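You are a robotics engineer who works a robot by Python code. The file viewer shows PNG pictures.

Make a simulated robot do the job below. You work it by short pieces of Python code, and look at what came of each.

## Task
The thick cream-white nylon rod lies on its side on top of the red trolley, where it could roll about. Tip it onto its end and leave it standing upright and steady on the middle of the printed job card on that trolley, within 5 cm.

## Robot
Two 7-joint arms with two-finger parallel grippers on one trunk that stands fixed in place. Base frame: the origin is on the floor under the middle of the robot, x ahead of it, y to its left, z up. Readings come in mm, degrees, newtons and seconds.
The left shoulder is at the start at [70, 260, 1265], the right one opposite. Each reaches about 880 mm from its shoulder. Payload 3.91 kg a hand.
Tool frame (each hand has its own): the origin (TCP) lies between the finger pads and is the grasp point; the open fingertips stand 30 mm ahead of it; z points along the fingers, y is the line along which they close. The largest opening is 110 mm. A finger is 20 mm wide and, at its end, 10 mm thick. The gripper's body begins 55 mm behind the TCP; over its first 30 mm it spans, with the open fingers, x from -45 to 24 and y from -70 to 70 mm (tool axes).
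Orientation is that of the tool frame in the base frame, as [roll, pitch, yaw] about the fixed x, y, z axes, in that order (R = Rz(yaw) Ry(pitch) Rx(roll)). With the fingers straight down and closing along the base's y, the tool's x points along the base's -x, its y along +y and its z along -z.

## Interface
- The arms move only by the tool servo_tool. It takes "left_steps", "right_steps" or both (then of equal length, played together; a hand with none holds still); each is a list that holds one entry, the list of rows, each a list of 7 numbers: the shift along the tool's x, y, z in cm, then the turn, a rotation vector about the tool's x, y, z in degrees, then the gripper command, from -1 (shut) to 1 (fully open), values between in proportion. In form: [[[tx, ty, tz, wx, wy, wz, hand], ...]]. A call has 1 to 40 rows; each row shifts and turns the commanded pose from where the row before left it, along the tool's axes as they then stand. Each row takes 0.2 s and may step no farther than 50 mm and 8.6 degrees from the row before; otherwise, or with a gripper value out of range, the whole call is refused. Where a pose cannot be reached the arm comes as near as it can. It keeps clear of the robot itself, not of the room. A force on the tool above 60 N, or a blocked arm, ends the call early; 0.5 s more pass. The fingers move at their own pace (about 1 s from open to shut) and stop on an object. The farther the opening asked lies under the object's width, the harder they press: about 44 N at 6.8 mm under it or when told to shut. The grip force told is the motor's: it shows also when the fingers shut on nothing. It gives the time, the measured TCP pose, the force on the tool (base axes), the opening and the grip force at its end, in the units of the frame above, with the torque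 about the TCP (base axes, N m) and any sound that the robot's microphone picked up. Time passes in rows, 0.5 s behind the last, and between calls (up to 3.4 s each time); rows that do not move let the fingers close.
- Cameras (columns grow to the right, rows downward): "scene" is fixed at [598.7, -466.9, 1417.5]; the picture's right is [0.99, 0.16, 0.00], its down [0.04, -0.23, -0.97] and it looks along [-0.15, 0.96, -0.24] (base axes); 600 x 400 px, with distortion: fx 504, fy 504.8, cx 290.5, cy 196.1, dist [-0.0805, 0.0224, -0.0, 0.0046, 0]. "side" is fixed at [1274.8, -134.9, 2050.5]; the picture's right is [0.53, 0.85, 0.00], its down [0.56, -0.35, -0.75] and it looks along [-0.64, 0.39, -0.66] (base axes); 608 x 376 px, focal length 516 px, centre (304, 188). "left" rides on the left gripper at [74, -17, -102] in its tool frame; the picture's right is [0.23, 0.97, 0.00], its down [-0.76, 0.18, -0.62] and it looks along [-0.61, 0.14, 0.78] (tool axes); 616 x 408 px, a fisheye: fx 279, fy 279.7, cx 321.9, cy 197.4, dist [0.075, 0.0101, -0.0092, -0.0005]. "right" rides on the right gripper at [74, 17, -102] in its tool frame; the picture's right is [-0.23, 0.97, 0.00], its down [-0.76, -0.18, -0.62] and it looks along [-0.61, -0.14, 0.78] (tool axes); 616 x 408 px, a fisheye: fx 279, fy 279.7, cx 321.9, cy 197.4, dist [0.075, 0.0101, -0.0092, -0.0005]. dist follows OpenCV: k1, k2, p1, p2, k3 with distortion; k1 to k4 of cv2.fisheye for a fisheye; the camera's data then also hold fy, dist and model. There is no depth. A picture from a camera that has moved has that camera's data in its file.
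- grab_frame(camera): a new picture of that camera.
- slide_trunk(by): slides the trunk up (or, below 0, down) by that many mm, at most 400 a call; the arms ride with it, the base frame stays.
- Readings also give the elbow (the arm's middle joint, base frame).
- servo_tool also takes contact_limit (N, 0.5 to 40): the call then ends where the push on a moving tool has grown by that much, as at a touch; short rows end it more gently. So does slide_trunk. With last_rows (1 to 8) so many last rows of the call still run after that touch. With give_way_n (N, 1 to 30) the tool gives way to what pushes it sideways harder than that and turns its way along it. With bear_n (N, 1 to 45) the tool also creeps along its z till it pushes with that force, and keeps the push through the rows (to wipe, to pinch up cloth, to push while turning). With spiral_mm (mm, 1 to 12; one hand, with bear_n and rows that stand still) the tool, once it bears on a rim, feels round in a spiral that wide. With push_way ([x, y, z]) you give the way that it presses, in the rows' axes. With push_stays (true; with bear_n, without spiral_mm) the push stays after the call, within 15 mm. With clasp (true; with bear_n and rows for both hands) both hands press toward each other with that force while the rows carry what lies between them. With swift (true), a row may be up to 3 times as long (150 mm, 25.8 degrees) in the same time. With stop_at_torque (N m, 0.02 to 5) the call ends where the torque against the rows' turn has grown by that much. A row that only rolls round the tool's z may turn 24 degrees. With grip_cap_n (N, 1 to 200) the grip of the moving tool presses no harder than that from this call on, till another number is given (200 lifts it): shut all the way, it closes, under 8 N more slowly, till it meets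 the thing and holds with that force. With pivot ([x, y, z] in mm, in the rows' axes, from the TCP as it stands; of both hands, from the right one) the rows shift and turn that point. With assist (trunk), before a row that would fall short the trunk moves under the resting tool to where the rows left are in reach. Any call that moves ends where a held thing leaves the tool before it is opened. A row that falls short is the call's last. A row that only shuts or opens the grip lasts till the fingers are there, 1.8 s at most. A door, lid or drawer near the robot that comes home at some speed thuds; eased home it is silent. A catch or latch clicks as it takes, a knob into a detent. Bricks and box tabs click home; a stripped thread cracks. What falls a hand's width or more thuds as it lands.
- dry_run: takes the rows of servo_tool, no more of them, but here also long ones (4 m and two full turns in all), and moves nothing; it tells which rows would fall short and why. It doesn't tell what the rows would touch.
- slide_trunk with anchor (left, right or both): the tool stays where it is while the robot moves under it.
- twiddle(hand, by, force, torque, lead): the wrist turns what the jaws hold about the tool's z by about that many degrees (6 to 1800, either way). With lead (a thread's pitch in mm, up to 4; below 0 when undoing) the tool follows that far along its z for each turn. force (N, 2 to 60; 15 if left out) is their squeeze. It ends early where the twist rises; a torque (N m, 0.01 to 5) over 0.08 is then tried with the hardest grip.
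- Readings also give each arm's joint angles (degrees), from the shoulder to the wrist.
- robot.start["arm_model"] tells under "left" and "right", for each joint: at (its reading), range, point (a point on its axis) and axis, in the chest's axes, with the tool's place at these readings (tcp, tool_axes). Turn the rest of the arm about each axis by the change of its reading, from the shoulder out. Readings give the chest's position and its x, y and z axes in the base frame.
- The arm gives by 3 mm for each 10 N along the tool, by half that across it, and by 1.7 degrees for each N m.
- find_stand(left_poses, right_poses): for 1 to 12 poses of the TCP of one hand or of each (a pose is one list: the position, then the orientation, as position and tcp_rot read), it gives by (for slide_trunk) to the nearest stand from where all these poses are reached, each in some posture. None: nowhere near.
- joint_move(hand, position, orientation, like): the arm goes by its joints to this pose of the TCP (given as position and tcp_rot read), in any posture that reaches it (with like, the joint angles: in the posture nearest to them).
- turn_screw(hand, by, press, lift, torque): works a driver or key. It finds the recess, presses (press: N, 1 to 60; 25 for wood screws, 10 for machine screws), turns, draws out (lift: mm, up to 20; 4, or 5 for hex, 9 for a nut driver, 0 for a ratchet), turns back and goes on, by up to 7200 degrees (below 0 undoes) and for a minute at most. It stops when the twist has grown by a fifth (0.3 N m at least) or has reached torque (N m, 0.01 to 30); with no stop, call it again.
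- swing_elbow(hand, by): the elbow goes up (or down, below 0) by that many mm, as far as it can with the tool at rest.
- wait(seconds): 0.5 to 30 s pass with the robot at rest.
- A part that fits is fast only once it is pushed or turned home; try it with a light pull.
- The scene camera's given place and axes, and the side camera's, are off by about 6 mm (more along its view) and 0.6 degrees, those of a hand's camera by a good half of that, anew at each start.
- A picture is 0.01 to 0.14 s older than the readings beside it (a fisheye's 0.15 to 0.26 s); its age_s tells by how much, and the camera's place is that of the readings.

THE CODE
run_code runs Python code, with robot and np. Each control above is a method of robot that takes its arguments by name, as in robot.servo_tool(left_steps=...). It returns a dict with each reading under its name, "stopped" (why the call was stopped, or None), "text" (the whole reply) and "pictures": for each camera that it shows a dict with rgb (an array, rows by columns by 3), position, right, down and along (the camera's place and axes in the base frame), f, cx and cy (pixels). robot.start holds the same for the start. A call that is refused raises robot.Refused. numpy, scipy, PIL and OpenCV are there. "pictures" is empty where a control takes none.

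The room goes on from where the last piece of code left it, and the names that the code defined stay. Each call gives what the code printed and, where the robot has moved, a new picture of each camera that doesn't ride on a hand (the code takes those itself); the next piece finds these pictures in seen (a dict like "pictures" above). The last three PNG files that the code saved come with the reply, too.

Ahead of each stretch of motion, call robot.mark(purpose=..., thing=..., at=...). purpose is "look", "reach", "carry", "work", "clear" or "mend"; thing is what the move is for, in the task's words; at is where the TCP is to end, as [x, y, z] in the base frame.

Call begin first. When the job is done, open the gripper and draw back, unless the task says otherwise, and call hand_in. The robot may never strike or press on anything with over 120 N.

Request:
begin()

```text
The code runs in /workdir/runs/start0.
t: 0.0
left_position: [344.9, 440.7, 1344.5]
left_tcp_rot: [180.0, 0.0, 180.0]
left_contact_force: [0.9, -0.1, -0.2]
left_torque: [0.01, -0.05, 0.05]
left_width: 110.1
left_finger_force: 0.1
left_joint angles: [2.3, 144.9, 15.7, 111.7, -77.2, 56.2, 125.6]
left_elbow: [85.2, 472.1, 1579.9]
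right_position: [315.0, 27.7, 1412.1]
right_tcp_rot: [-180.0, 0.0, 180.0]
right_contact_force: [-0.1, -0.5, 1.1]
right_torque: [0.02, 0.01, -0.01]
right_width: 109.7
right_finger_force: 0.0
right_joint angles: [167.4, -1.8, -110.8, 93.9, -48.3, 75.1, -158.6]
right_elbow: [163.2, -220.2, 1628.8]
trunk travel left (down, up): [-775.0, 165.0]
chest position: [-0.1, 0.1, 1264.7]
chest axes: [[1.0, 0.0002, -0.0001], [-0.0002, 1.0, -0.0002], [0.0001, 0.0002, 1.0]]
at 0 s; pictures: scene, side
```

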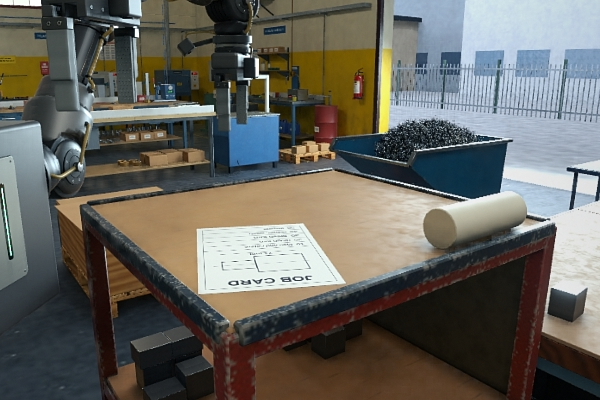

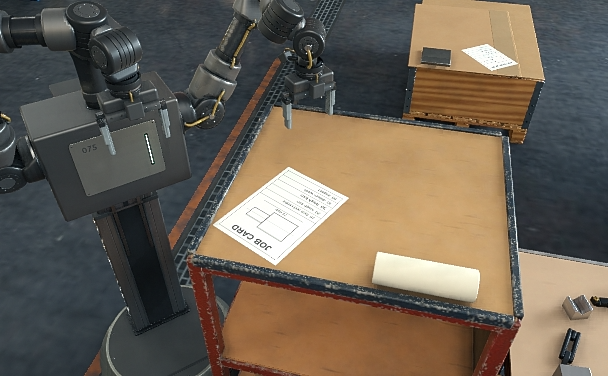

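```python
import numpy as np, cv2
from PIL import Image
print(robot.start.keys())
for k,v in robot.start['pictures'].items():
    print(k, {a:b for a,b in v.items() if a!='rgb'})
print(robot.start['arm_model'])
P0=robot.start['pictures']
for c in ['scene','side']:
    im=Image.fromarray(P0[c]['rgb']); im.resize((im.width*3,im.height*3),Image.LANCZOS).save(c+'0.png')
L0=robot.grab_frame(camera='left'); R0=robot.grab_frame(camera='right')
print(L0.keys())
a=np.vstack([L0['pictures']['left']['rgb'],R0['pictures']['right']['rgb']])
Image.fromarray(a).resize((616*2,816*2),Image.LANCZOS).save('hands0.png')
for r,c in ((L0,'left'),(R0,'right')): print({a:b for a,b in r['pictures'][c].items() if a!='rgb'})
```

```text
dict_keys(['stopped', 'text', 't', 'left_position', 'left_tcp_rot', 'left_contact_force', 'left_torque', 'left_width', 'left_finger_force', 'left_joint angles', 'left_elbow', 'right_position', 'right_tcp_rot', 'right_contact_force', 'right_torque', 'right_width', 'right_finger_force', 'right_joint angles', 'right_elbow', 'trunk travel left (down, up)', 'chest position', 'chest axes', 'pictures', 'arm_model'])
scene {'position': array([ 598.7, -466.9, 1417.5]), 'right': array([0.9874, 0.1584, 0.    ]), 'down': array([ 0.0377, -0.235 , -0.9713]), 'along': array([-0.1538,  0.959 , -0.238 ]), 'f': 504.0, 'cx': 290.5, 'cy': 196.1, 'fy': 504.8, 'dist': array([-0.0805,  0.0224, -0.    ,  0.0046,  0.    ]), 'model': 'radial', 'age_s': 0.087}
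right {'position': array([ 240.6,   44.2, 1512.3]), 'right': array([2.268e-01, 9.739e-01, 8.000e-04]), 'down': array([ 0.7617, -0.1779,  0.6231]), 'along': array([ 0.6069, -0.1407, -0.7822]), 'f': 279.0, 'cx': 321.9, 'cy': 197.4, 'fy': 279.7, 'dist': array([ 0.075 ,  0.0101, -0.0092, -0.0005]), 'model': 'fisheye', 'age_s': 0.201}
left {'position': array([ 270.2,  422.1, 1446.4]), 'right': array([-0.2281,  0.9737, -0.0011]), 'down': array([0.7614, 0.1791, 0.6231]), 'along': array([ 0.6069,  0.1413, -0.7822]), 'f': 279.0, 'cx': 321.9, 'cy': 197.4, 'fy': 279.7, 'dist': array([ 0.075 ,  0.0101, -0.0092, -0.0005]), 'model': 'fisheye', 'age_s': 0.21}
side {'position': array([1274.8, -134.9, 2050.5]), 'right': array([0.525 , 0.8511, 0.    ]), 'down': array([ 0.5621, -0.3468, -0.7509]), 'along': array([-0.639 ,  0.3942, -0.6605]), 'f': 516.5, 'cx': 304.0, 'cy': 188.0, 'age_s': 0.096}
{'left': {'at': [2.25, 144.94, 15.68, 111.69, -77.2, 56.22, 125.6], 'range': [[-66.0, 170.0], [-23.0, 147.0], [-147.0, 147.0], [2.0, 144.0], [-84.0, 84.0], [-115.0, 115.0], [-172.0, 172.0]], 'point': [[69.9, 187.5, 0.1], [69.9, 259.9, 0.1], [66.2, 325.1, 93.0], [87.3, 470.4, 315.6], [306.2, 387.4, 312.9], [343.8, 439.8, 269.8], [343.8, 439.8, 214.8]], 'axis': [[0.0, -1.0, -0.0002], [0.9992, 0.0, 0.0394], [0.0323, -0.5743, -0.818], [0.2918, 0.7882, -0.5419], [-0.3234, -0.4519, -0.8314], [-0.8131, 0.5821, -0.0001], [-0.0003, -0.0003, 1.0]], 'slides': [False, False, False, False, False, False, False], 'tcp': [343.8, 439.9, 79.8], 'tool_axes': [[-1.0, -0.0001, -0.0003], [-0.0001, 1.0, 0.0003], [0.0003, 0.0003, -1.0]]}, 'right': {'at': [167.45, -1.78, -110.8, 93.87, -48.34, 75.07, -158.58], 'range': [[-66.0, 170.0], [-23.0, 147.0], [-147.0, 147.0], [2.0, 144.0], [-84.0, 84.0], [-115.0, 115.0], [-172.0, 172.0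]], 'point': [[69.9, -188.0, 0.0], [69.9, -260.4, 0.0], [94.5, -256.9, 110.8], [162.6, -219.7, 365.9], [245.4, -1.0, 356.2], [315.2, 26.4, 336.3], [315.2, 26.4, 281.3]], 'axis': [[0.0, -1.0, -0.0002], [0.9761, 0.0, -0.2173], [0.2172, 0.0309, 0.9756], [-0.9149, 0.3548, 0.1924], [0.2397, 0.0939, 0.9663], [-0.3654, 0.9308, 0.0002], [0.0001, 0.0002, -1.0]], 'slides': [False, False, False, False, False, False, False], 'tcp': [315.2, 26.5, 146.3], 'tool_axes': [[-1.0, -0.0002, -0.0001], [-0.0002, 1.0, 0.0002], [0.0001, 0.0002, -1.0]]}}
dict_keys(['stopped', 'text', 'taken', 'pictures'])
{'position': array([ 270.2,  422.1, 1446.4]), 'right': array([-0.2281,  0.9737, -0.0011]), 'down': array([0.7614, 0.1791, 0.6231]), 'along': array([ 0.6069,  0.1413, -0.7822]), 'f': 279.0, 'cx': 321.9, 'cy': 197.4, 'fy': 279.7, 'dist': array([ 0.075 ,  0.0101, -0.0092, -0.0005]), 'model': 'fisheye', 'age_s': 0.21}
{'position': array([ 240.6,   44.2, 1512.3]), 'right': array([2.268e-01, 9.739e-01, 8.000e-04]), 'down': array([ 0.7617, -0.1779,  0.6231]), 'along': array([ 0.6069, -0.1407, -0.7822]), 'f': 279.0, 'cx': 321.9, 'cy': 197.4, 'fy': 279.7, 'dist': array([ 0.075 ,  0.0101, -0.0092, -0.0005]), 'model': 'fisheye', 'age_s': 0.201}
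at 0 s; pictures: scene0.png, side0.png, hands0.png
```

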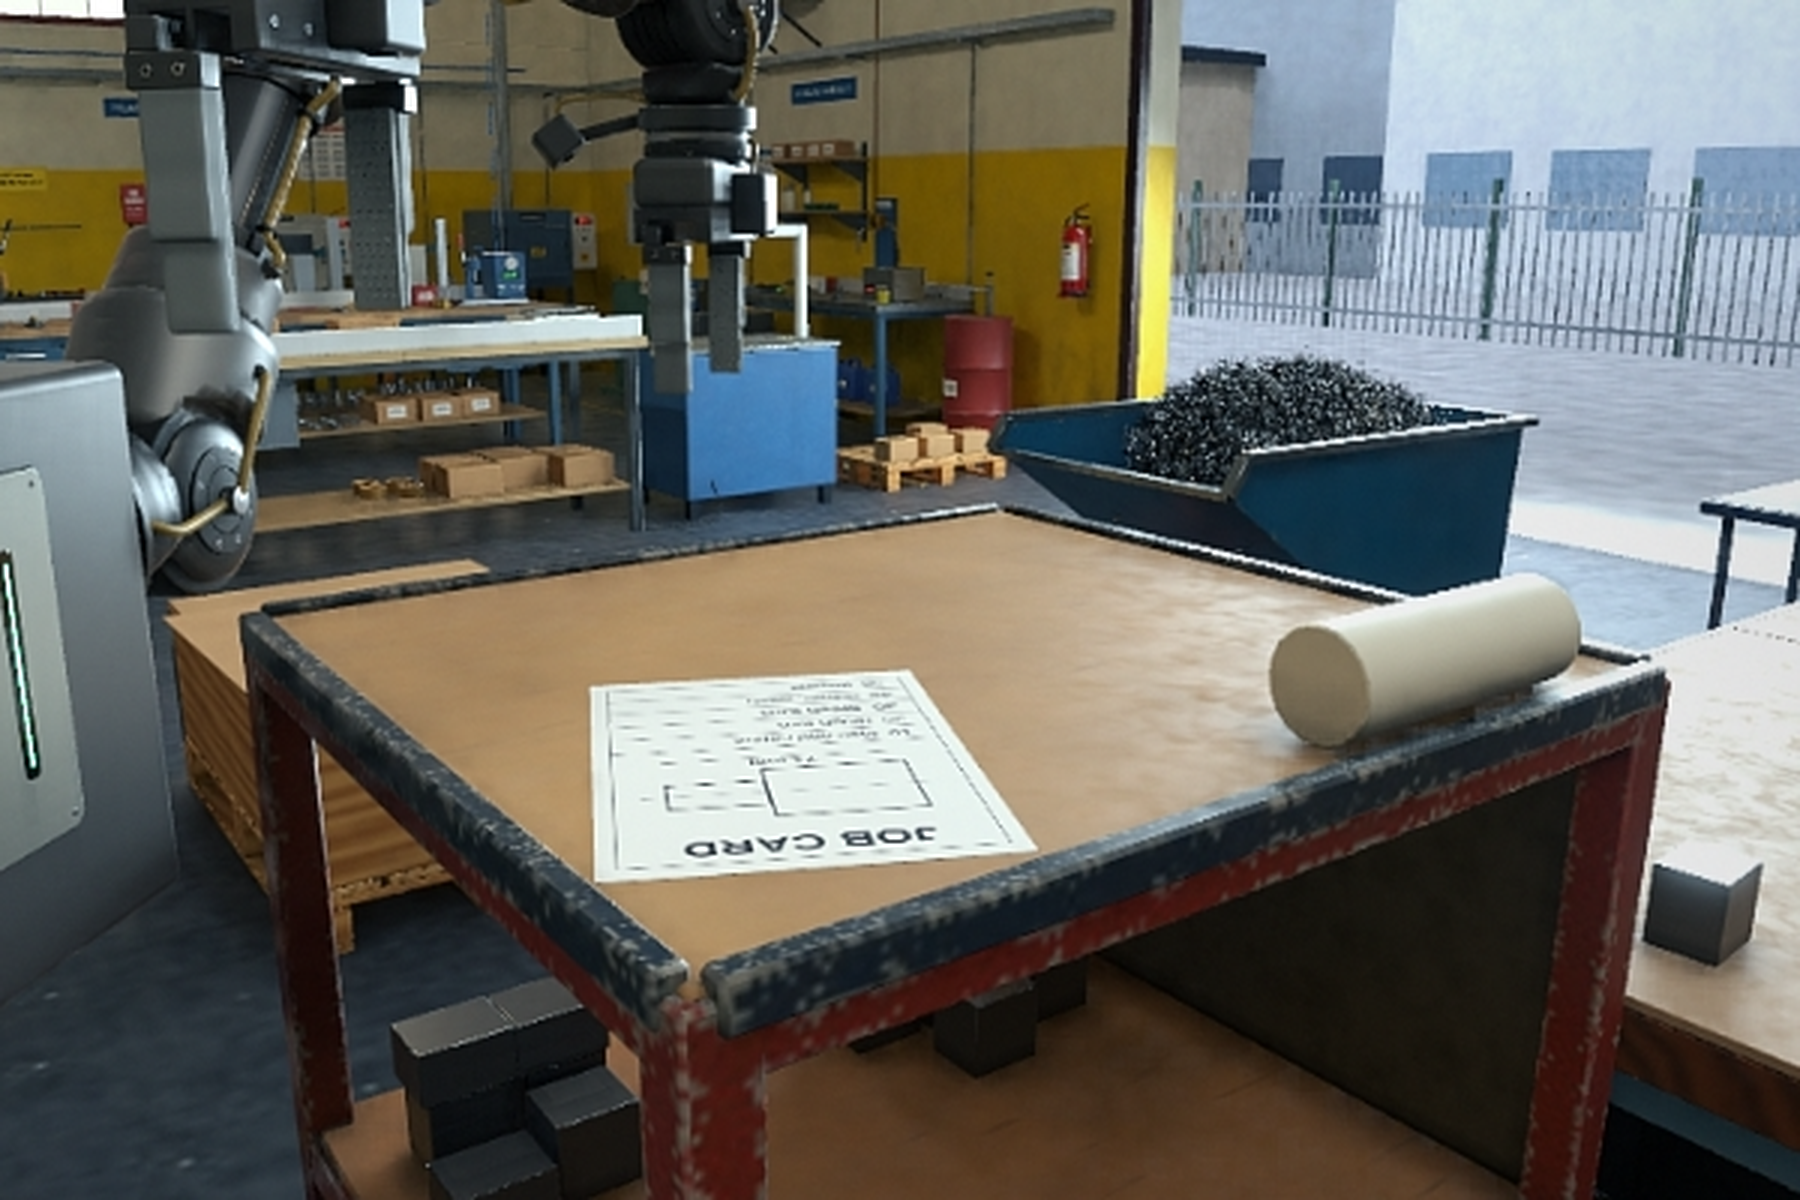

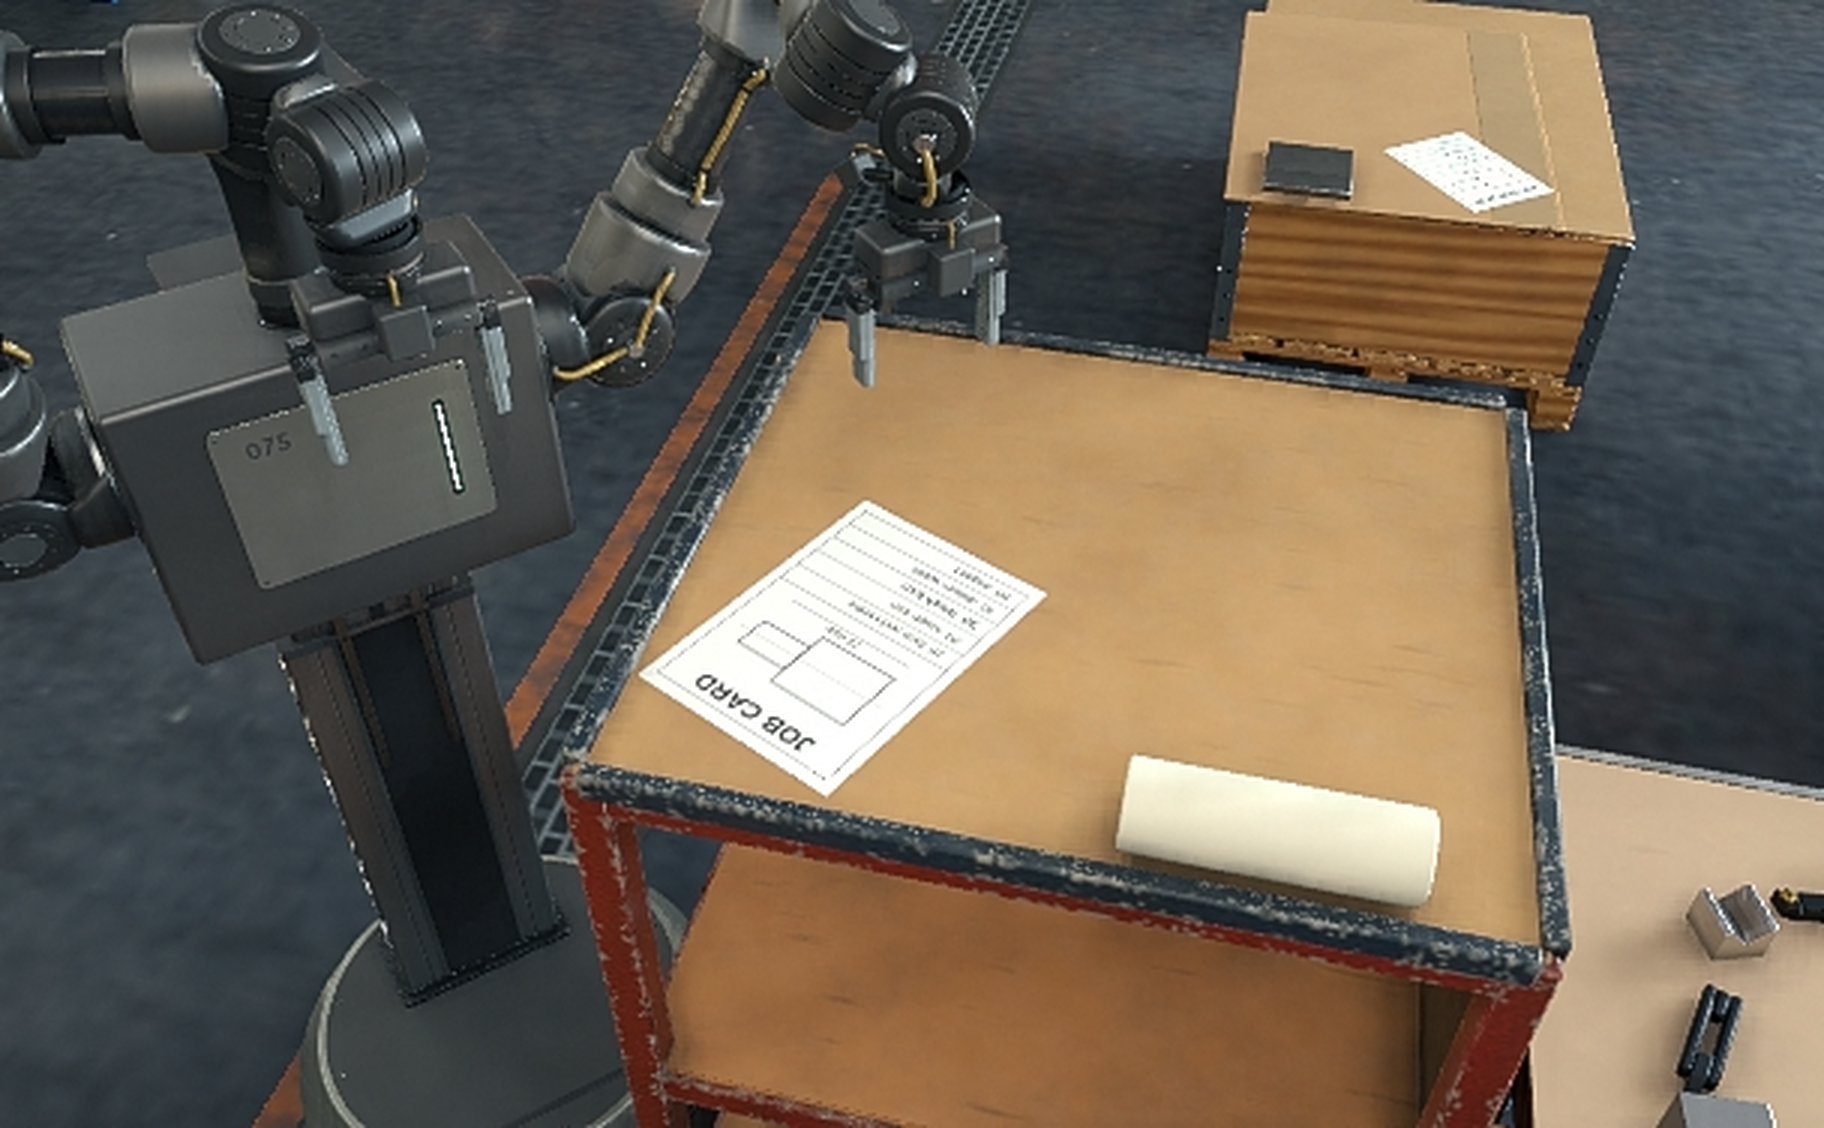

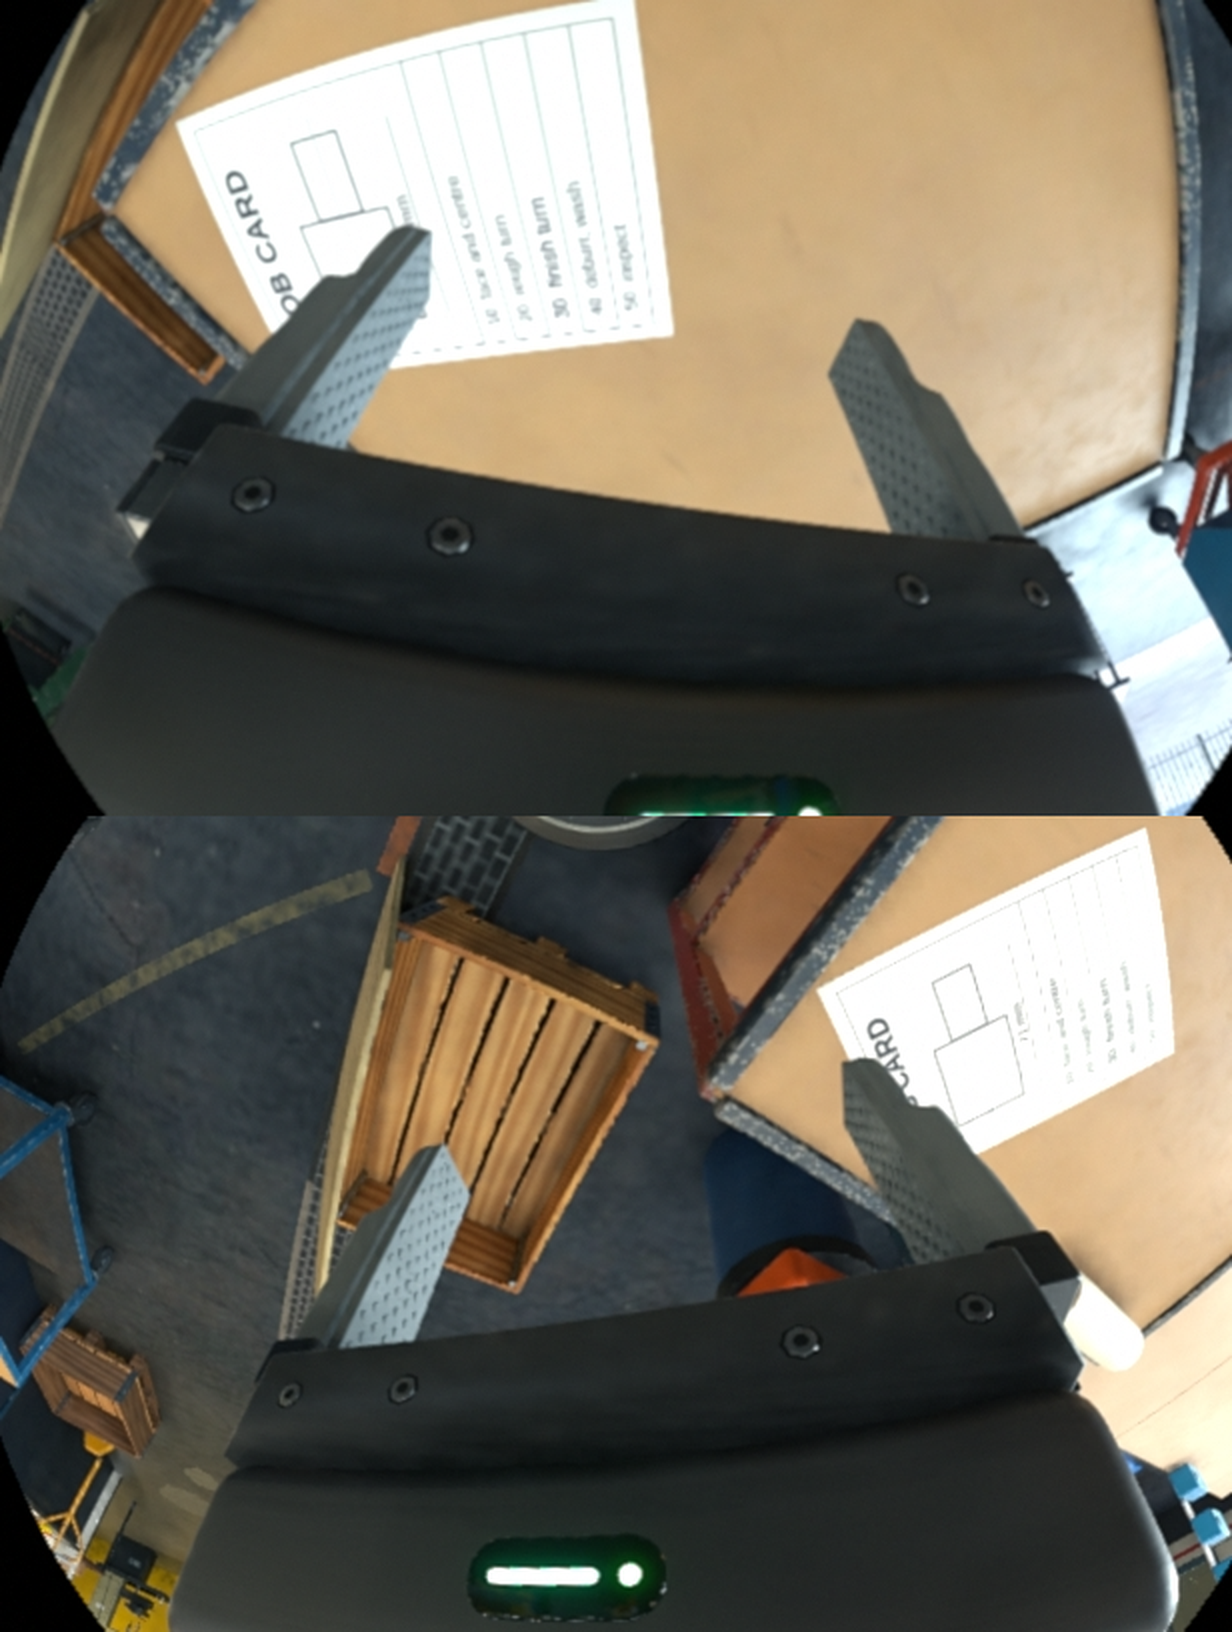

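```python
from scipy.spatial.transform import Rotation as Rot
from scipy.optimize import least_squares
def Kmat(c): return np.array([[c['f'],0,c['cx']],[0,c.get('fy',c['f']),c['cy']],[0,0,1.]])
def Rc(c):
    R=np.array([c['right'],c['down'],c['along']]).T
    u,s,vt=np.linalg.svd(R); return u@vt
def ray(c,uv):
    p=np.array(uv,float).reshape(1,1,2); m=c.get('model')
    if m=='fisheye': n=cv2.fisheye.undistortPoints(p,Kmat(c),np.array(c['dist'],float))[0,0]
    elif m=='radial': n=cv2.undistortPoints(p,Kmat(c),np.array(c['dist'],float))[0,0]
    else: n=np.array([(uv[0]-c['cx'])/c['f'],(uv[1]-c['cy'])/c['f']])
    d=Rc(c)@np.array([n[0],n[1],1]); return np.array(c['position'],float),d/np.linalg.norm(d)
def proj(c,X):
    X=np.atleast_2d(np.array(X,float)); q=(X-c['position'])@Rc(c); m=c.get('model')
    if m=='fisheye':
        r=np.hypot(q[:,0],q[:,1]); th=np.arctan2(r,q[:,2]); k=c['dist']
        td=th*(1+k[0]*th**2+k[1]*th**4+k[2]*th**6+k[3]*th**8)
        return np.c_[c['f']*td*q[:,0]/r+c['cx'],c['fy']*td*q[:,1]/r+c['cy']]
    d=np.array(c['dist'],float) if m=='radial' else np.zeros(5)
    return cv2.projectPoints(q,np.zeros(3),np.zeros(3),Kmat(c),d)[0][:,0]
def tri(obs):
    A=np.zeros((3,3));b=np.zeros(3);rs=[ray(c,uv) for c,uv in obs]
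    for o,d in rs:
        M=np.eye(3)-np.outer(d,d);A+=M;b+=M@o
    X=np.linalg.solve(A,b)
    return X,[round(float(np.linalg.norm(np.cross(X-o,d))),1) for o,d in rs]
def onz(c,uv,z):
    o,d=ray(c,uv); return o+d*(z-o[2])/d[2]
SC,SD=P0['scene'],P0['side']; LC=L0['pictures']['left']; RC=R0['pictures']['right']
s3=lambda u,v:((u+.5)/3-.5,(v+.5)/3-.5); s2=lambda u,v:((u+.5)/2-.5,(v+.5)/2-.5)
card={'D':[(SC,s3(596,882)),(SD,s3(639,674)),(LC,s2(177,123)),(RC,s2(817,990-816))],
'J':[(SC,s3(1038,850)),(SD,s3(828,796))],
'farJ':[(SC,s3(910,670)),(SD,s3(1047,594)),(LC,s2(674,336)),(RC,s2(1174,1052-816))],
'farD':[(SC,s3(590,687)),(SD,s3(866,501)),(RC,s2(1145,828-816))]}
CX={}
for k,o in card.items():
    X,e=tri(o); CX[k]=X; print(k,X.round(1),e, tri(o[:2])[0].round(1))
print(np.mean(list(CX.values()),0))
def crop(c,box,s,name):
    im=Image.fromarray(c['rgb']).crop(box); im.resize((im.width*s,im.height*s),Image.BICUBIC).save(name)
crop(SC,(410,175,570,275),8,'a.png'); crop(SD,(360,235,530,335),8,'b.png')
```

```text
D [ 372.9  141.9 1125.4] [1.9, 8.5, 6.4, 2.7] [ 369.   152.  1118.1]
J [ 570.   222.1 1118.7] [0.2, 0.2] [ 570.   222.1 1118.7]
farJ [ 470.7  494.1 1122.6] [2.0, 5.8, 6.3, 0.9] [ 469.9  501.3 1121.4]
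farD [ 272.6  426.3 1121.1] [3.9, 3.8, 4.6] [ 268.9  431.9 1119.9]
[ 421.54526199  321.11046294 1121.96671562]
at 0 s; pictures: a.png, b.png
```

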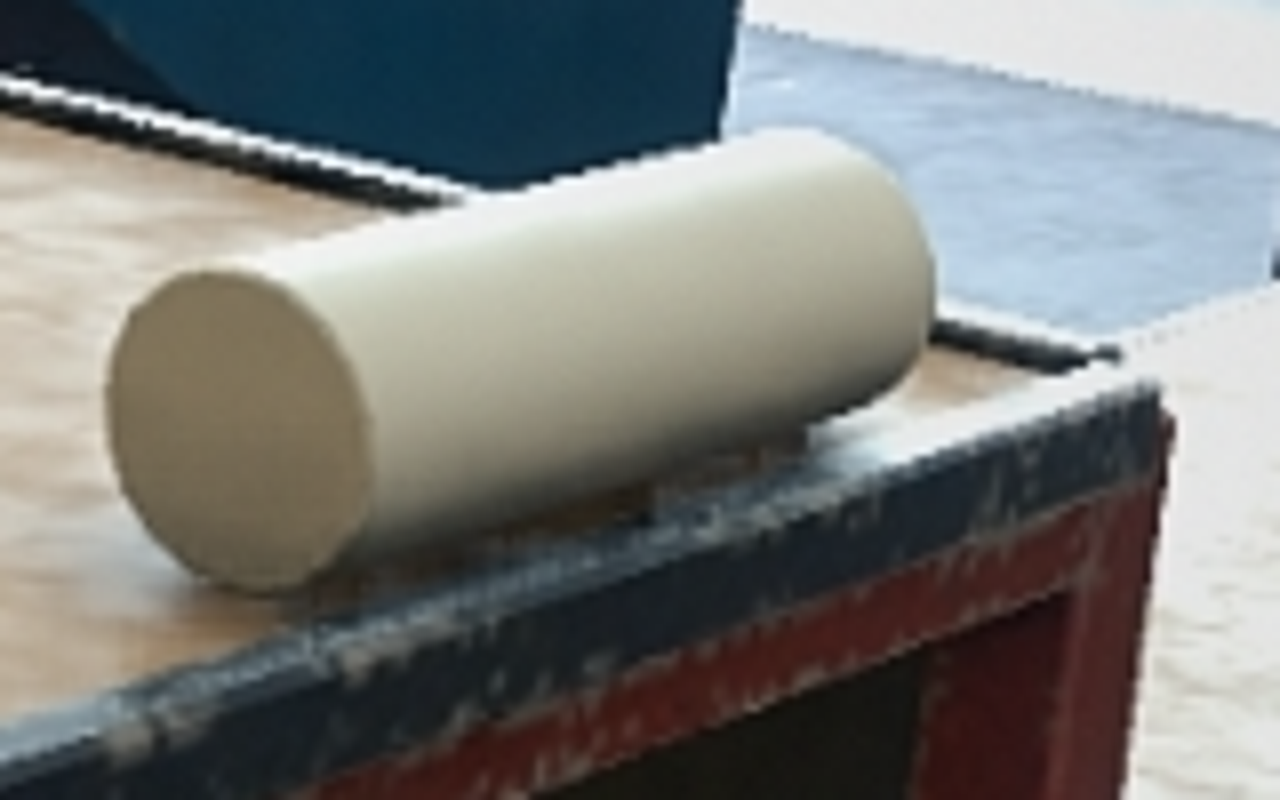

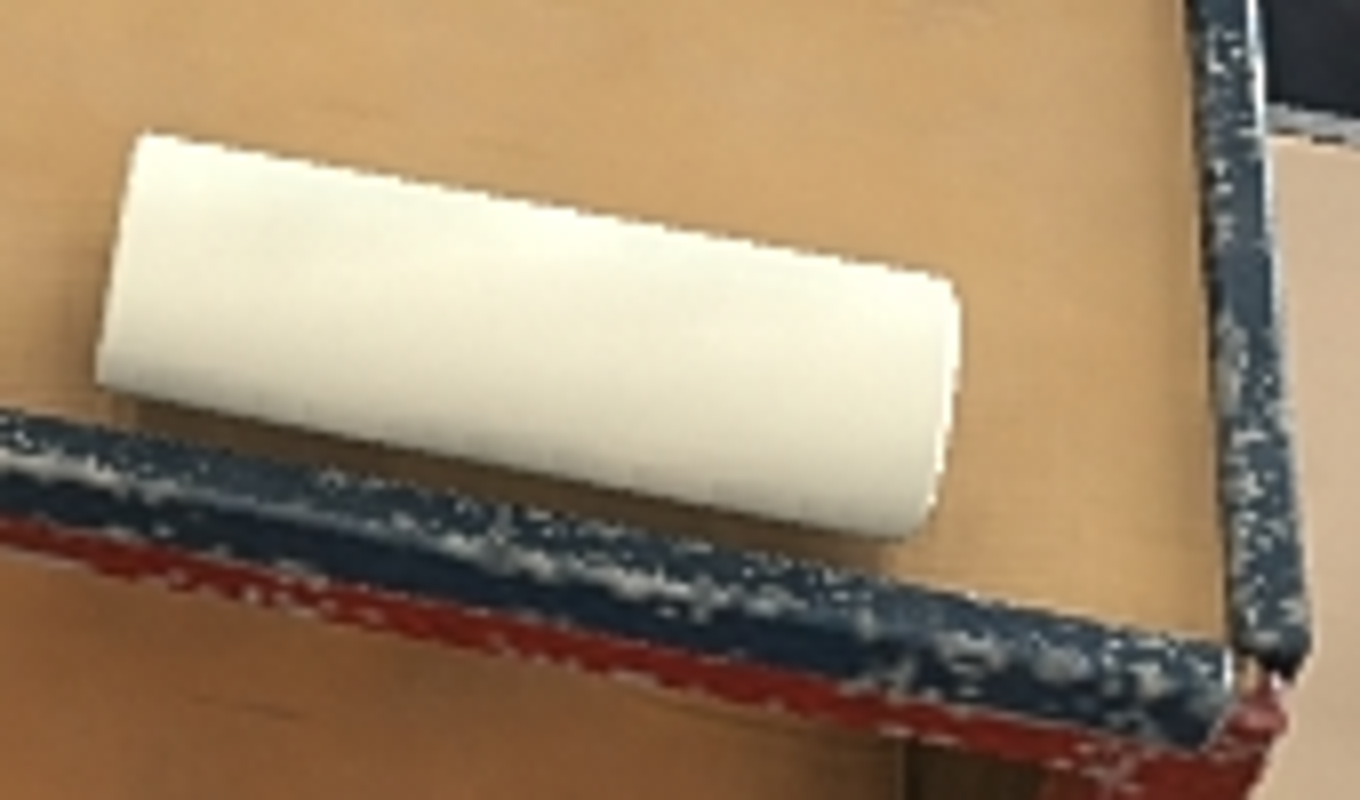

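```python
A8=lambda pts,o:[((u+.5)/8-.5+o[0],(v+.5)/8-.5+o[1]) for u,v in pts]
oa,ob=(410,175),(360,235)
sil={'SC':dict(near=A8([(106,400),(125,318),(165,280),(215,270),(275,285),(330,335),(365,405),(375,470),(358,540),(315,580),(265,596),(205,580),(150,525),(118,460)],oa),
 side=A8([(300,250),(500,195),(700,143),(760,129),(600,490),(800,425)],oa),far=A8([(830,137),(880,168),(920,220),(936,280),(925,345),(885,392)],oa)),
 'SD':dict(side=A8([(160,133),(400,178),(700,233),(920,273),(110,387),(400,445),(700,505),(870,538)],ob),near=A8([(135,150),(118,260),(98,365)],ob),far=A8([(960,310),(952,410),(935,505)],ob))}
cams0={'SC':SC,'SD':SD,'LC':LC,'RC':RC}
nm={id(v):k for k,v in cams0.items()}
def adj(c,p):
    d=dict(c); R=Rot.from_rotvec(np.radians(p[3:])).as_matrix()
    d['position']=c['position']+p[:3]
    for k in('right','down','along'): d[k]=R@c[k]
    return d
tips=[('SC',s3(673,393),[344.9,380.7,1314.5]),('SC',s3(727,372),[344.9,500.7,1314.5]),('SD',s3(867,385),[344.9,380.7,1314.5]),('SD',s3(990,343),[344.9,500.7,1314.5]),
('SC',s3(202,332),[315,-32.3,1382.1]),('SD',s3(340,463),[315,-32.3,1382.1]),('SD',s3(503,412),[315,87.7,1382.1])]
def rodgeo(q,z):
    x,y,yaw,L,r=q; a=np.array([np.cos(np.radians(yaw)),np.sin(np.radians(yaw)),0]); return np.array([x,y,z+r]),a,L,r
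def circ(C,a,r,n=180):
    u=np.cross(a,[0,0,1.]) if abs(a[2])<.9 else np.cross(a,[1.,0,0]); u/=np.linalg.norm(u); v=np.cross(a,u); t=np.linspace(0,2*np.pi,n)
    return C+r*(np.outer(np.cos(t),u)+np.outer(np.sin(t),v))
def dpoly(P,p):
    A,B=P[:-1],P[1:]; d=B-A; t=np.clip(((p-A)*d).sum(1)/((d*d).sum(1)+1e-12),0,1); return np.linalg.norm(A+d*t[:,None]-p,axis=1).min()
def cardpts(q):
    x,y,z,yaw,w,h=q; u=np.array([np.cos(np.radians(yaw)),np.sin(np.radians(yaw)),0]); v=np.array([-u[1],u[0],0]); C=np.array([x,y,z])
    return {'D':C-u*w/2-v*h/2,'J':C+u*w/2-v*h/2,'farJ':C+u*w/2+v*h/2,'farD':C-u*w/2+v*h/2}
def res(p):
    cs={k:adj(c,p[6*i:6*i+6]) for i,(k,c) in enumerate(cams0.items())}; r=[]
    for i,k in enumerate(cams0):
        s=1 if i<2 else .55
        r+=list(p[6*i:6*i+3]/(5*s))+list(p[6*i+3:6*i+6]/(.45*s))
    cp=cardpts(p[24:30])
    for k,o in card.items():
        for c,uv in o: r+=list((proj(cs[nm[id(c)]],cp[k])[0]-uv)/.6)
    for k,uv,X in tips: r+=list((proj(cs[k],X)[0]-uv)/1.2)
    C,a,L,rr=rodgeo(p[30:35],p[26])
    for k,s in sil.items():
        c=cs[k]
        for e,sg in(('near',-1),('far',1)):
            P=proj(c,circ(C+sg*a*L/2,a,rr))
            r+=[dpoly(P,np.array(u))/.5 for u in s[e]]
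        for u in s['side']:
            o,d=ray(c,u); n=np.cross(d,a); n/=np.linalg.norm(n)
            r.append((abs((C-o)@n)-rr)/1.0)
    return np.array(r)
print(onz(SD,A8([(118,260)],ob)[0],1155),onz(SD,A8([(952,410)],ob)[0],1155))
e0=onz(SD,A8([(118,260)],ob)[0],1155);e1=onz(SD,A8([(945,410)],ob)[0],1155)
p0=np.r_[np.zeros(24),421,321,1122,20,210,297,(e0+e1)[:2]/2,np.degrees(np.arctan2(*(e1-e0)[[1,0]])),np.linalg.norm(e1-e0),35]
S=least_squares(res,p0); p=S.x
print(p[:24].reshape(4,6).round(2)); print(p[24:30].round(1),p[30:].round(1),S.cost,len(S.fun))
print(np.sqrt(np.diag(np.linalg.inv(S.jac.T@S.jac)))[24:].round(1))
print(S.fun.round(1))
CS={k:adj(c,p[6*i:6*i+6]) for i,(k,c) in enumerate(cams0.items())}
for n,a,b in [('near corner',(697,985),(575,765)),('right corner',(1655,665),(1545,950)),('far corner',(1000,508),(1510,402)),('left corner',(255,610),(818,318))]:
    print(n,tri([(CS['SC'],s3(*a)),(CS['SD'],s3(*b))]))
```

```text
[ 718.71033876  392.85582127 1155.        ] [ 878.58776133  552.53645331 1155.        ]
[[-0.97  4.34  0.03 -0.21 -0.2   0.12]
 [-0.37 -0.7   1.25 -0.17  0.    0.46]
 [ 2.85  1.1  -3.37  0.21 -0.09 -0.03]
 [-0.88  0.09 -0.26 -0.09  0.15  0.03]]
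[ 420.3  314.7 1122.8   20.   209.5  296.7] [793.8 460.9  45.1 218.5  35.3] 20.320951997902622 104
[1.2 1.6 1.4 0.2 1.  1.4 1.7 2.3 0.2 1.1 0.2]
[-0.2  0.9  0.  -0.5 -0.4  0.3 -0.1 -0.1  0.2 -0.4  0.   1.   1.   0.4
 -1.2  0.9 -0.4 -0.1 -0.3  0.  -0.1 -0.3  0.6  0.1 -0.4  0.2  0.1  0.7
  0.6 -0.   0.1  0.3  0.6 -0.2 -0.4 -0.1 -0.7  0.   0.3 -0.  -0.4  0.2
 -0.8 -0.1 -0.3 -0.1  0.5  0.   0.6 -0.4  0.5  0.9  0.1  0.8 -0.  -0.3
 -0.6 -0.2  0.9  0.6 -0.3 -1.2 -0.5 -1.4  0.4  0.6  0.3  0.8  0.8  1.1
  0.7  0.2  1.1  0.2  0.4  0.1  1.5  1.5  0.3  0.8  0.5  0.2  0.2  0.2
 -1.2  0.3  1.2  1.1 -0.1 -0.2  0.4  0.2  0.9  0.5  0.2  0.5  1.5  0.8
  0.3  0.  -0.7  0.2  1.1  1.4]
near corner (array([ 442.94473138,   54.63311132, 1125.26213463]), [2.0, 2.0])
right corner (array([ 960.97747907,  569.26387047, 1128.93044745]), [2.6, 2.6])
far corner (array([ 481.81948415, 1055.43475904, 1126.63688008]), [2.3, 2.3])
left corner (array([ -31.74356826,  529.0368894 , 1128.76559772]), [2.9, 2.9])
at 0 s; pictures: none, as the robot has not moved
```

```python
AM=robot.start['arm_model']['left']; q0=np.array(AM['at']); RNG=np.array(AM['range'])
PT=np.array(AM['point']); AX=np.array(AM['axis']); AX/=np.linalg.norm(AX,axis=1)[:,None]
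def fk(q,chest=1264.7):
    R=np.eye(3);t=np.zeros(3);pts=[]
    for i in range(7):
        pts.append(R@PT[i]+t)
        Ri=Rot.from_rotvec(AX[i]*np.radians(q[i]-q0[i])).as_matrix()
        t=t+R@(PT[i]-Ri@PT[i]); R=R@Ri
    o=np.array([0,0,chest])
    return R@np.array(AM['tcp'])+t+o, R@np.array(AM['tool_axes']).T, np.array(pts)+o
def ik(P,R,qs,chest=1264.7,w=.02):
    def f(q):
        p_,R_,_=fk(q,chest); return np.r_[p_-P,np.degrees(Rot.from_matrix(R_@R.T).as_rotvec())*3,w*(q-qs)]
    s=least_squares(f,np.clip(qs,RNG[:,0]+.01,RNG[:,1]-.01),bounds=(RNG[:,0],RNG[:,1])); return s.x,np.linalg.norm(s.fun[:6])
def rpy(R): return Rot.from_matrix(R).as_euler('xyz',degrees=True)
def Rof(e): return Rot.from_euler('xyz',e,degrees=True).as_matrix()
def rv(ax,deg): return Rot.from_rotvec(np.array(ax,float)/np.linalg.norm(ax)*np.radians(deg)).as_matrix()
Z=np.array([0,0,1.]); ZT=p[26]; RC_,A_,LR,RR=rodgeo(p[30:35],ZT); CARD=p[24:27].copy()
Rdown=Rof([180,0,180])
def grasp(th,rho,s,d,C=None,a=None):
    C=RC_ if C is None else C; a=A_ if a is None else a
    n=np.cross(Z,a); R=rv(a,-rho)@rv(n,-th)@rv(Z,np.degrees(np.arctan2(a[1],a[0])))@Rdown
    return C-s*a-d*R[:,2],R
def place(Pg,Rg,az,C=None,a=None):
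    C=RC_ if C is None else C; a=A_ if a is None else a
    T=rv(np.cross(Z,a),90); z=T@Rg[:,2]; T=rv(Z,az-np.degrees(np.arctan2(z[1],z[0])))@T
    return CARD+Z*LR/2+T@(Pg-C),T@Rg
np.set_printoptions(suppress=True,linewidth=160,precision=1)
Ps=np.array(robot.start['left_position']); Rs=Rof(robot.start['left_tcp_rot'])
def interp(Pa,Ra,Pb,Rb,n):
    w=Rot.from_matrix(Rb@Ra.T).as_rotvec()
    return [(Pa+(Pb-Pa)*t,Rot.from_rotvec(w*t).as_matrix()@Ra) for t in np.linspace(0,1,n+1)[1:]]
def track(path,q,ch):
    out=[]
    for P,R in path:
        q,e=ik(P,R,q,ch); out.append((q,e,fk(q,ch)[2][3]))
    return out
for ch in (1264.7,1350):
  for th,rho,s in ((20,0,0),(25,5,0),(25,5,10),(28,6,10),(28,6,20)):
    Pg,Rg=grasp(th,rho,s,8)
    o=track(interp(Ps+Z*(ch-1264.7),Rs,Pg,Rg,12),q0,ch)
    print(ch,th,rho,s,Pg,Rg[:,2].round(2)*100,o[-1][0],round(o[-1][1],1),o[-1][2])
Pg,Rg=grasp(27,6,10,8)
print(robot.find_stand(left_poses=[list(Pg)+list(rpy(Rg))])['text'])
for az in (-135,-110,-90,-70,-45):
    Pp,Rp=place(Pg,Rg,az); print(az,Pp,rpy(Rp),robot.find_stand(left_poses=[list(Pg)+list(rpy(Rg)),list(Pp)+list(rpy(Rp))])['text'])
```

```text
1264.7 20 0 0 [ 791.9  458.9 1165.6] [ 24.  24. -94.] [-66.  147.   56.4  54.1 -58.7   7.4 157. ] 65.7 [ 379.6  444.4 1384. ]
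1264.7 25 5 0 [ 791.   458.9 1165.3] [ 35.  24. -90.] [-66.  147.   55.5  55.1 -56.1   5.5 159.8] 49.5 [ 379.6  444.6 1383.6]
1264.7 25 5 10 [ 783.9  451.8 1165.3] [ 35.  24. -90.] [-66.  147.   56.9  56.1 -58.1   4.6 160.2] 46.0 [ 379.6  444.2 1384.3]
1264.7 28 6 10 [ 783.6  451.7 1165.1] [ 40.  27. -88.] [-66.  147.   56.8  57.3 -57.5   2.2 161.3] 40.7 [ 379.6  444.2 1384.2]
1264.7 28 6 20 [ 776.5  444.6 1165.1] [ 40.  27. -88.] [-66.  147.   58.2  58.4 -59.5   1.2 161.9] 37.5 [ 379.5  443.9 1384.9]
1350 20 0 0 [ 791.9  458.9 1165.6] [ 24.  24. -94.] [-66.  147.   39.   62.7 -41.5  11.  169.9] 71.4 [ 379.3  449.6 1461.6]
1350 25 5 0 [ 791.   458.9 1165.3] [ 35.  24. -90.] [-66.  147.   38.1  63.8 -38.9   7.9 172. ] 57.3 [ 379.2  450.  1461.2]
1350 25 5 10 [ 783.9  451.8 1165.3] [ 35.  24. -90.] [-66.  147.   39.4  64.8 -40.7   7.3 172. ] 53.5 [ 379.3  449.5 1461.8]
1350 28 6 10 [ 783.6  451.7 1165.1] [ 40.  27. -88.] [-66.  147.   39.5  65.8 -40.5   4.6 172. ] 49.6 [ 379.3  449.5 1461.8]
1350 28 6 20 [ 776.5  444.6 1165.1] [ 40.  27. -88.] [-66.  147.   40.8  66.7 -42.3   4.  172. ] 46.2 [ 379.4  449.  1462.3]
by: None
-135 [ 425.4  319.7 1245.6] [-180.  -63. -135.] by: None
-110 [ 422.8  321.4 1245.6] [-180.  -63. -110.] by: None
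-90 [ 420.3  321.8 1245.6] [180. -63. -90.] by: None
-70 [ 417.9  321.4 1245.6] [-180.  -63.  -70.] by: None
-45 [ 415.3  319.7 1245.6] [180. -63. -45.] by: None
at 0 s; pictures: scene, side
```

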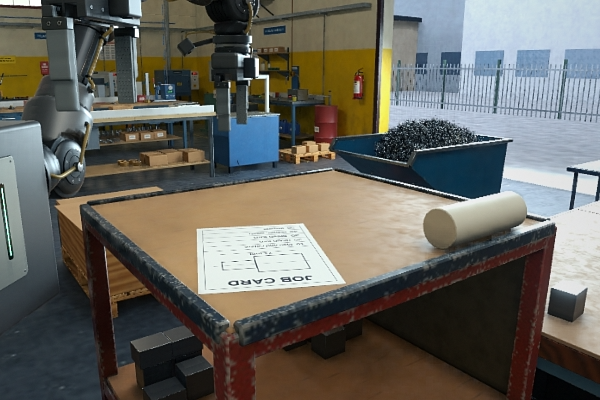

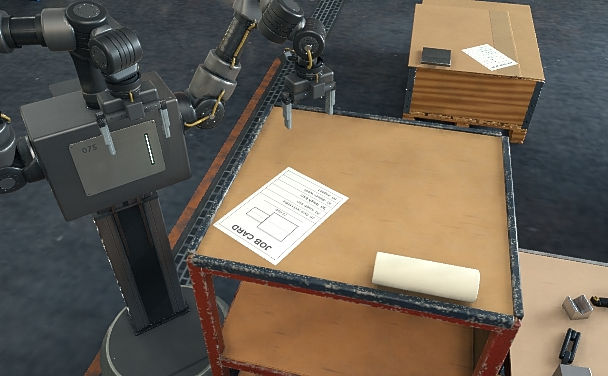

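```python
rng=np.random.default_rng(0)
def gik(P,R,ch,n=25):
    sols=[]
    for i in range(n):
        qs=rng.uniform(RNG[:,0],RNG[:,1]); q,e=ik(P,R,qs,ch,w=0.001)
        sols.append((e,q))
    sols.sort(key=lambda s:s[0]); return sols
Pg,Rg=grasp(27,6,10,8)
for ch in (1264.7,1350):
    for e,q in gik(Pg,Rg,ch)[:10]: print(ch,round(e,1),q,fk(q,ch)[2][3])
for th,rho,s in ((27,6,10),(27,6,20),(30,6,20),(30,6,30),(30,10,30),(35,6,30),(35,6,45),(45,0,60)):
    Pg,Rg=grasp(th,rho,s,8); W=Pg-190*Rg[:,2]
    print(th,rho,s,round(np.hypot(W[0]-70,W[1]-260)),W[2].round(),robot.find_stand(left_poses=[list(Pg)+list(rpy(Rg))])['text'])
```

```text
1264.7 0.0 [ 78.8  18.   -3.7  39.2 -32.  -92.4  62.9] [ 429.6  374.7 1225. ]
1264.7 0.0 [ 75.6  16.   -5.6  45.   -4.6 -95.   39.1] [ 430.7  361.1 1203.9]
1264.7 0.0 [ 84.3   8.7  -5.9  26.1  50.5 -83.  -11.5] [ 445.7  313.7 1258. ]
1264.7 0.0 [100.3  16.4 141.9   2.   54.2  57.4 -91.8] [ 426.2  384.9 1304.5]
1264.7 0.0 [ 85.2  20.1 -10.6  27.7 -49.3 -84.4  80.5] [ 428.6  384.3 1265.5]
1264.7 0.0 [ 113.5    5.4  147.    41.3   25.8   44.1 -122.6] [ 424.3  312.6 1390.4]
1264.7 0.0 [ 78.4  12.5 -10.7  38.4  33.6 -92.    6. ] [ 439.2  336.2 1220.3]
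1264.7 0.0 [ 98.6  17.5 -34.9   2.  -54.3 -60.9  88.3] [ 428.2  356.9 1344.8]
1264.7 0.0 [100.3  16.4 141.9   2.   54.2  57.4 -91.8] [ 426.2  384.9 1304.5]
1264.7 0.0 [ 94.    6.6   8.8   7.1  55.8 -64.7 -19.3] [ 442.3  307.8 1321.3]
1350 0.0 [ 69.6  18.4  -5.   42.7 -28.4 -86.4  62.3] [ 418.1  376.7 1253.6]
1350 0.0 [ 94.8  13.8 121.6   5.4  58.6  36.2 -80.1] [ 431.2  375.8 1364.1]
1350 0.0 [ 67.   15.2  -5.3  46.9   2.4 -88.8  34.6] [ 418.7  356.5 1235.5]
1350 0.0 [ 70.1  11.1  -5.8  40.4  34.5 -84.8   5.1] [ 430.1  329.6 1252.4]
1350 0.0 [ 92.5  16.9 -50.2   2.  -57.5 -44.5  98.6] [ 437.7  347.3 1385.8]
1350 0.0 [ 81.1  22.1 -24.   24.8 -55.1 -69.1  92.4] [ 425.4  390.5 1323.2]
1350 0.0 [ 71.6  19.5  -7.   39.3 -37.1 -84.   70.8] [ 419.3  382.8 1266.6]
1350 0.0 [ 96.   11.  115.8  11.3  59.3  30.1 -79.7] [ 435.5  359.5 1375.1]
1350 0.0 [ 83.8  22.  -30.3  20.7 -57.3 -63.7  96. ] [ 427.5  387.  1338.3]
1350 0.0 [ 91.5  18.1 -48.9   5.3 -58.6 -46.3 100. ] [ 436.2  355.2 1380. ]
27 6 10 656 1334.0 by: None
27 6 20 648 1334.0 by: 0.0
30 6 20 640 1329.0 by: 0.0
30 6 30 632 1329.0 by: 0.0
30 10 30 625 1327.0 by: 0.0
35 6 30 621 1319.0 by: 0.0
35 6 45 608 1319.0 by: 0.0
45 0 60 586 1298.0 by: 0.0
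at 0 s; pictures: scene, side
```

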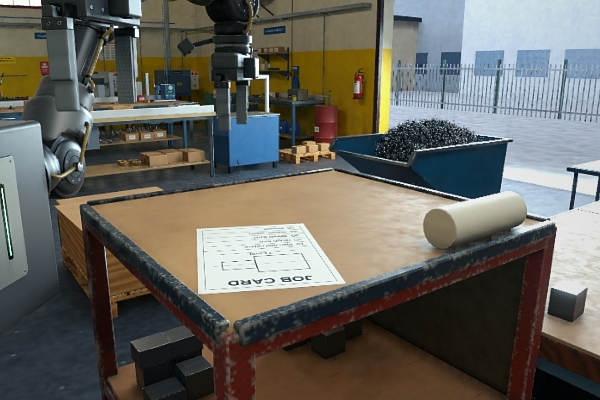

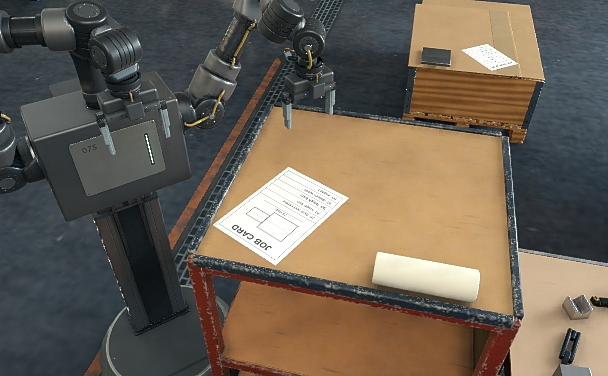

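```python
def rows_from(path,P,R,g):
    rows=[]; gs=np.broadcast_to(g,len(path))
    for (Pn,Rn),gg in zip(path,gs):
        rows.append([float(x) for x in np.r_[R.T@(Pn-P)/10,np.degrees(Rot.from_matrix(R.T@Rn).as_rotvec()),gg]]); P,R=Pn,Rn
    return rows
Pg,Rg=grasp(30,6,15,8)
Ppre=Pg-90*Rg[:,2]
path=interp(Ps,Rs,Ppre,Rg,14)+interp(Ppre,Rg,Pg,Rg,4)
r=robot.dry_run(left_steps=[rows_from(path,Ps,Rs,1)]); print(r)
for th,rho,s in ((30,6,15),(30,6,10),(30,6,5),(30,8,5),(32,8,0),(32,8,5),(33,6,10)):
    P_,R_=grasp(th,rho,s,8); W=P_-190*R_[:,2]
    print(th,rho,s,round(np.hypot(W[0]-70,W[1]-260)),W[2].round(),robot.find_stand(left_poses=[list(P_)+list(rpy(R_))])['text'])
```

```text
{'stopped': None, 'text': 'left hand would fall short: row 12, 13, 14 (row 12: joint 2, 5 at its end (1 is at the shoulder); short by 29.0 mm and 4.0 degrees; another posture of the arm reaches the last pose; with assist the robot looks for a place from which the rows are in reach)', 'left hand would fall short': 'row 12, 13, 14 (row 12: joint 2, 5 at its end (1 is at the shoulder); short by 29.0 mm and 4.0 degrees; another posture of the arm reaches the last pose; with assist the robot looks for a place from which the rows are in reach)', 'pictures': {}}
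30 6 15 644 1329.0 by: 0.0
30 6 10 649 1329.0 by: 0.0
30 6 5 653 1329.0 by: 0.0
30 8 5 650 1328.0 by: 0.0
32 8 0 649 1324.0 by: 0.0
32 8 5 645 1324.0 by: 0.0
33 6 10 642 1323.0 by: 0.0
at 0 s; pictures: scene, side
```

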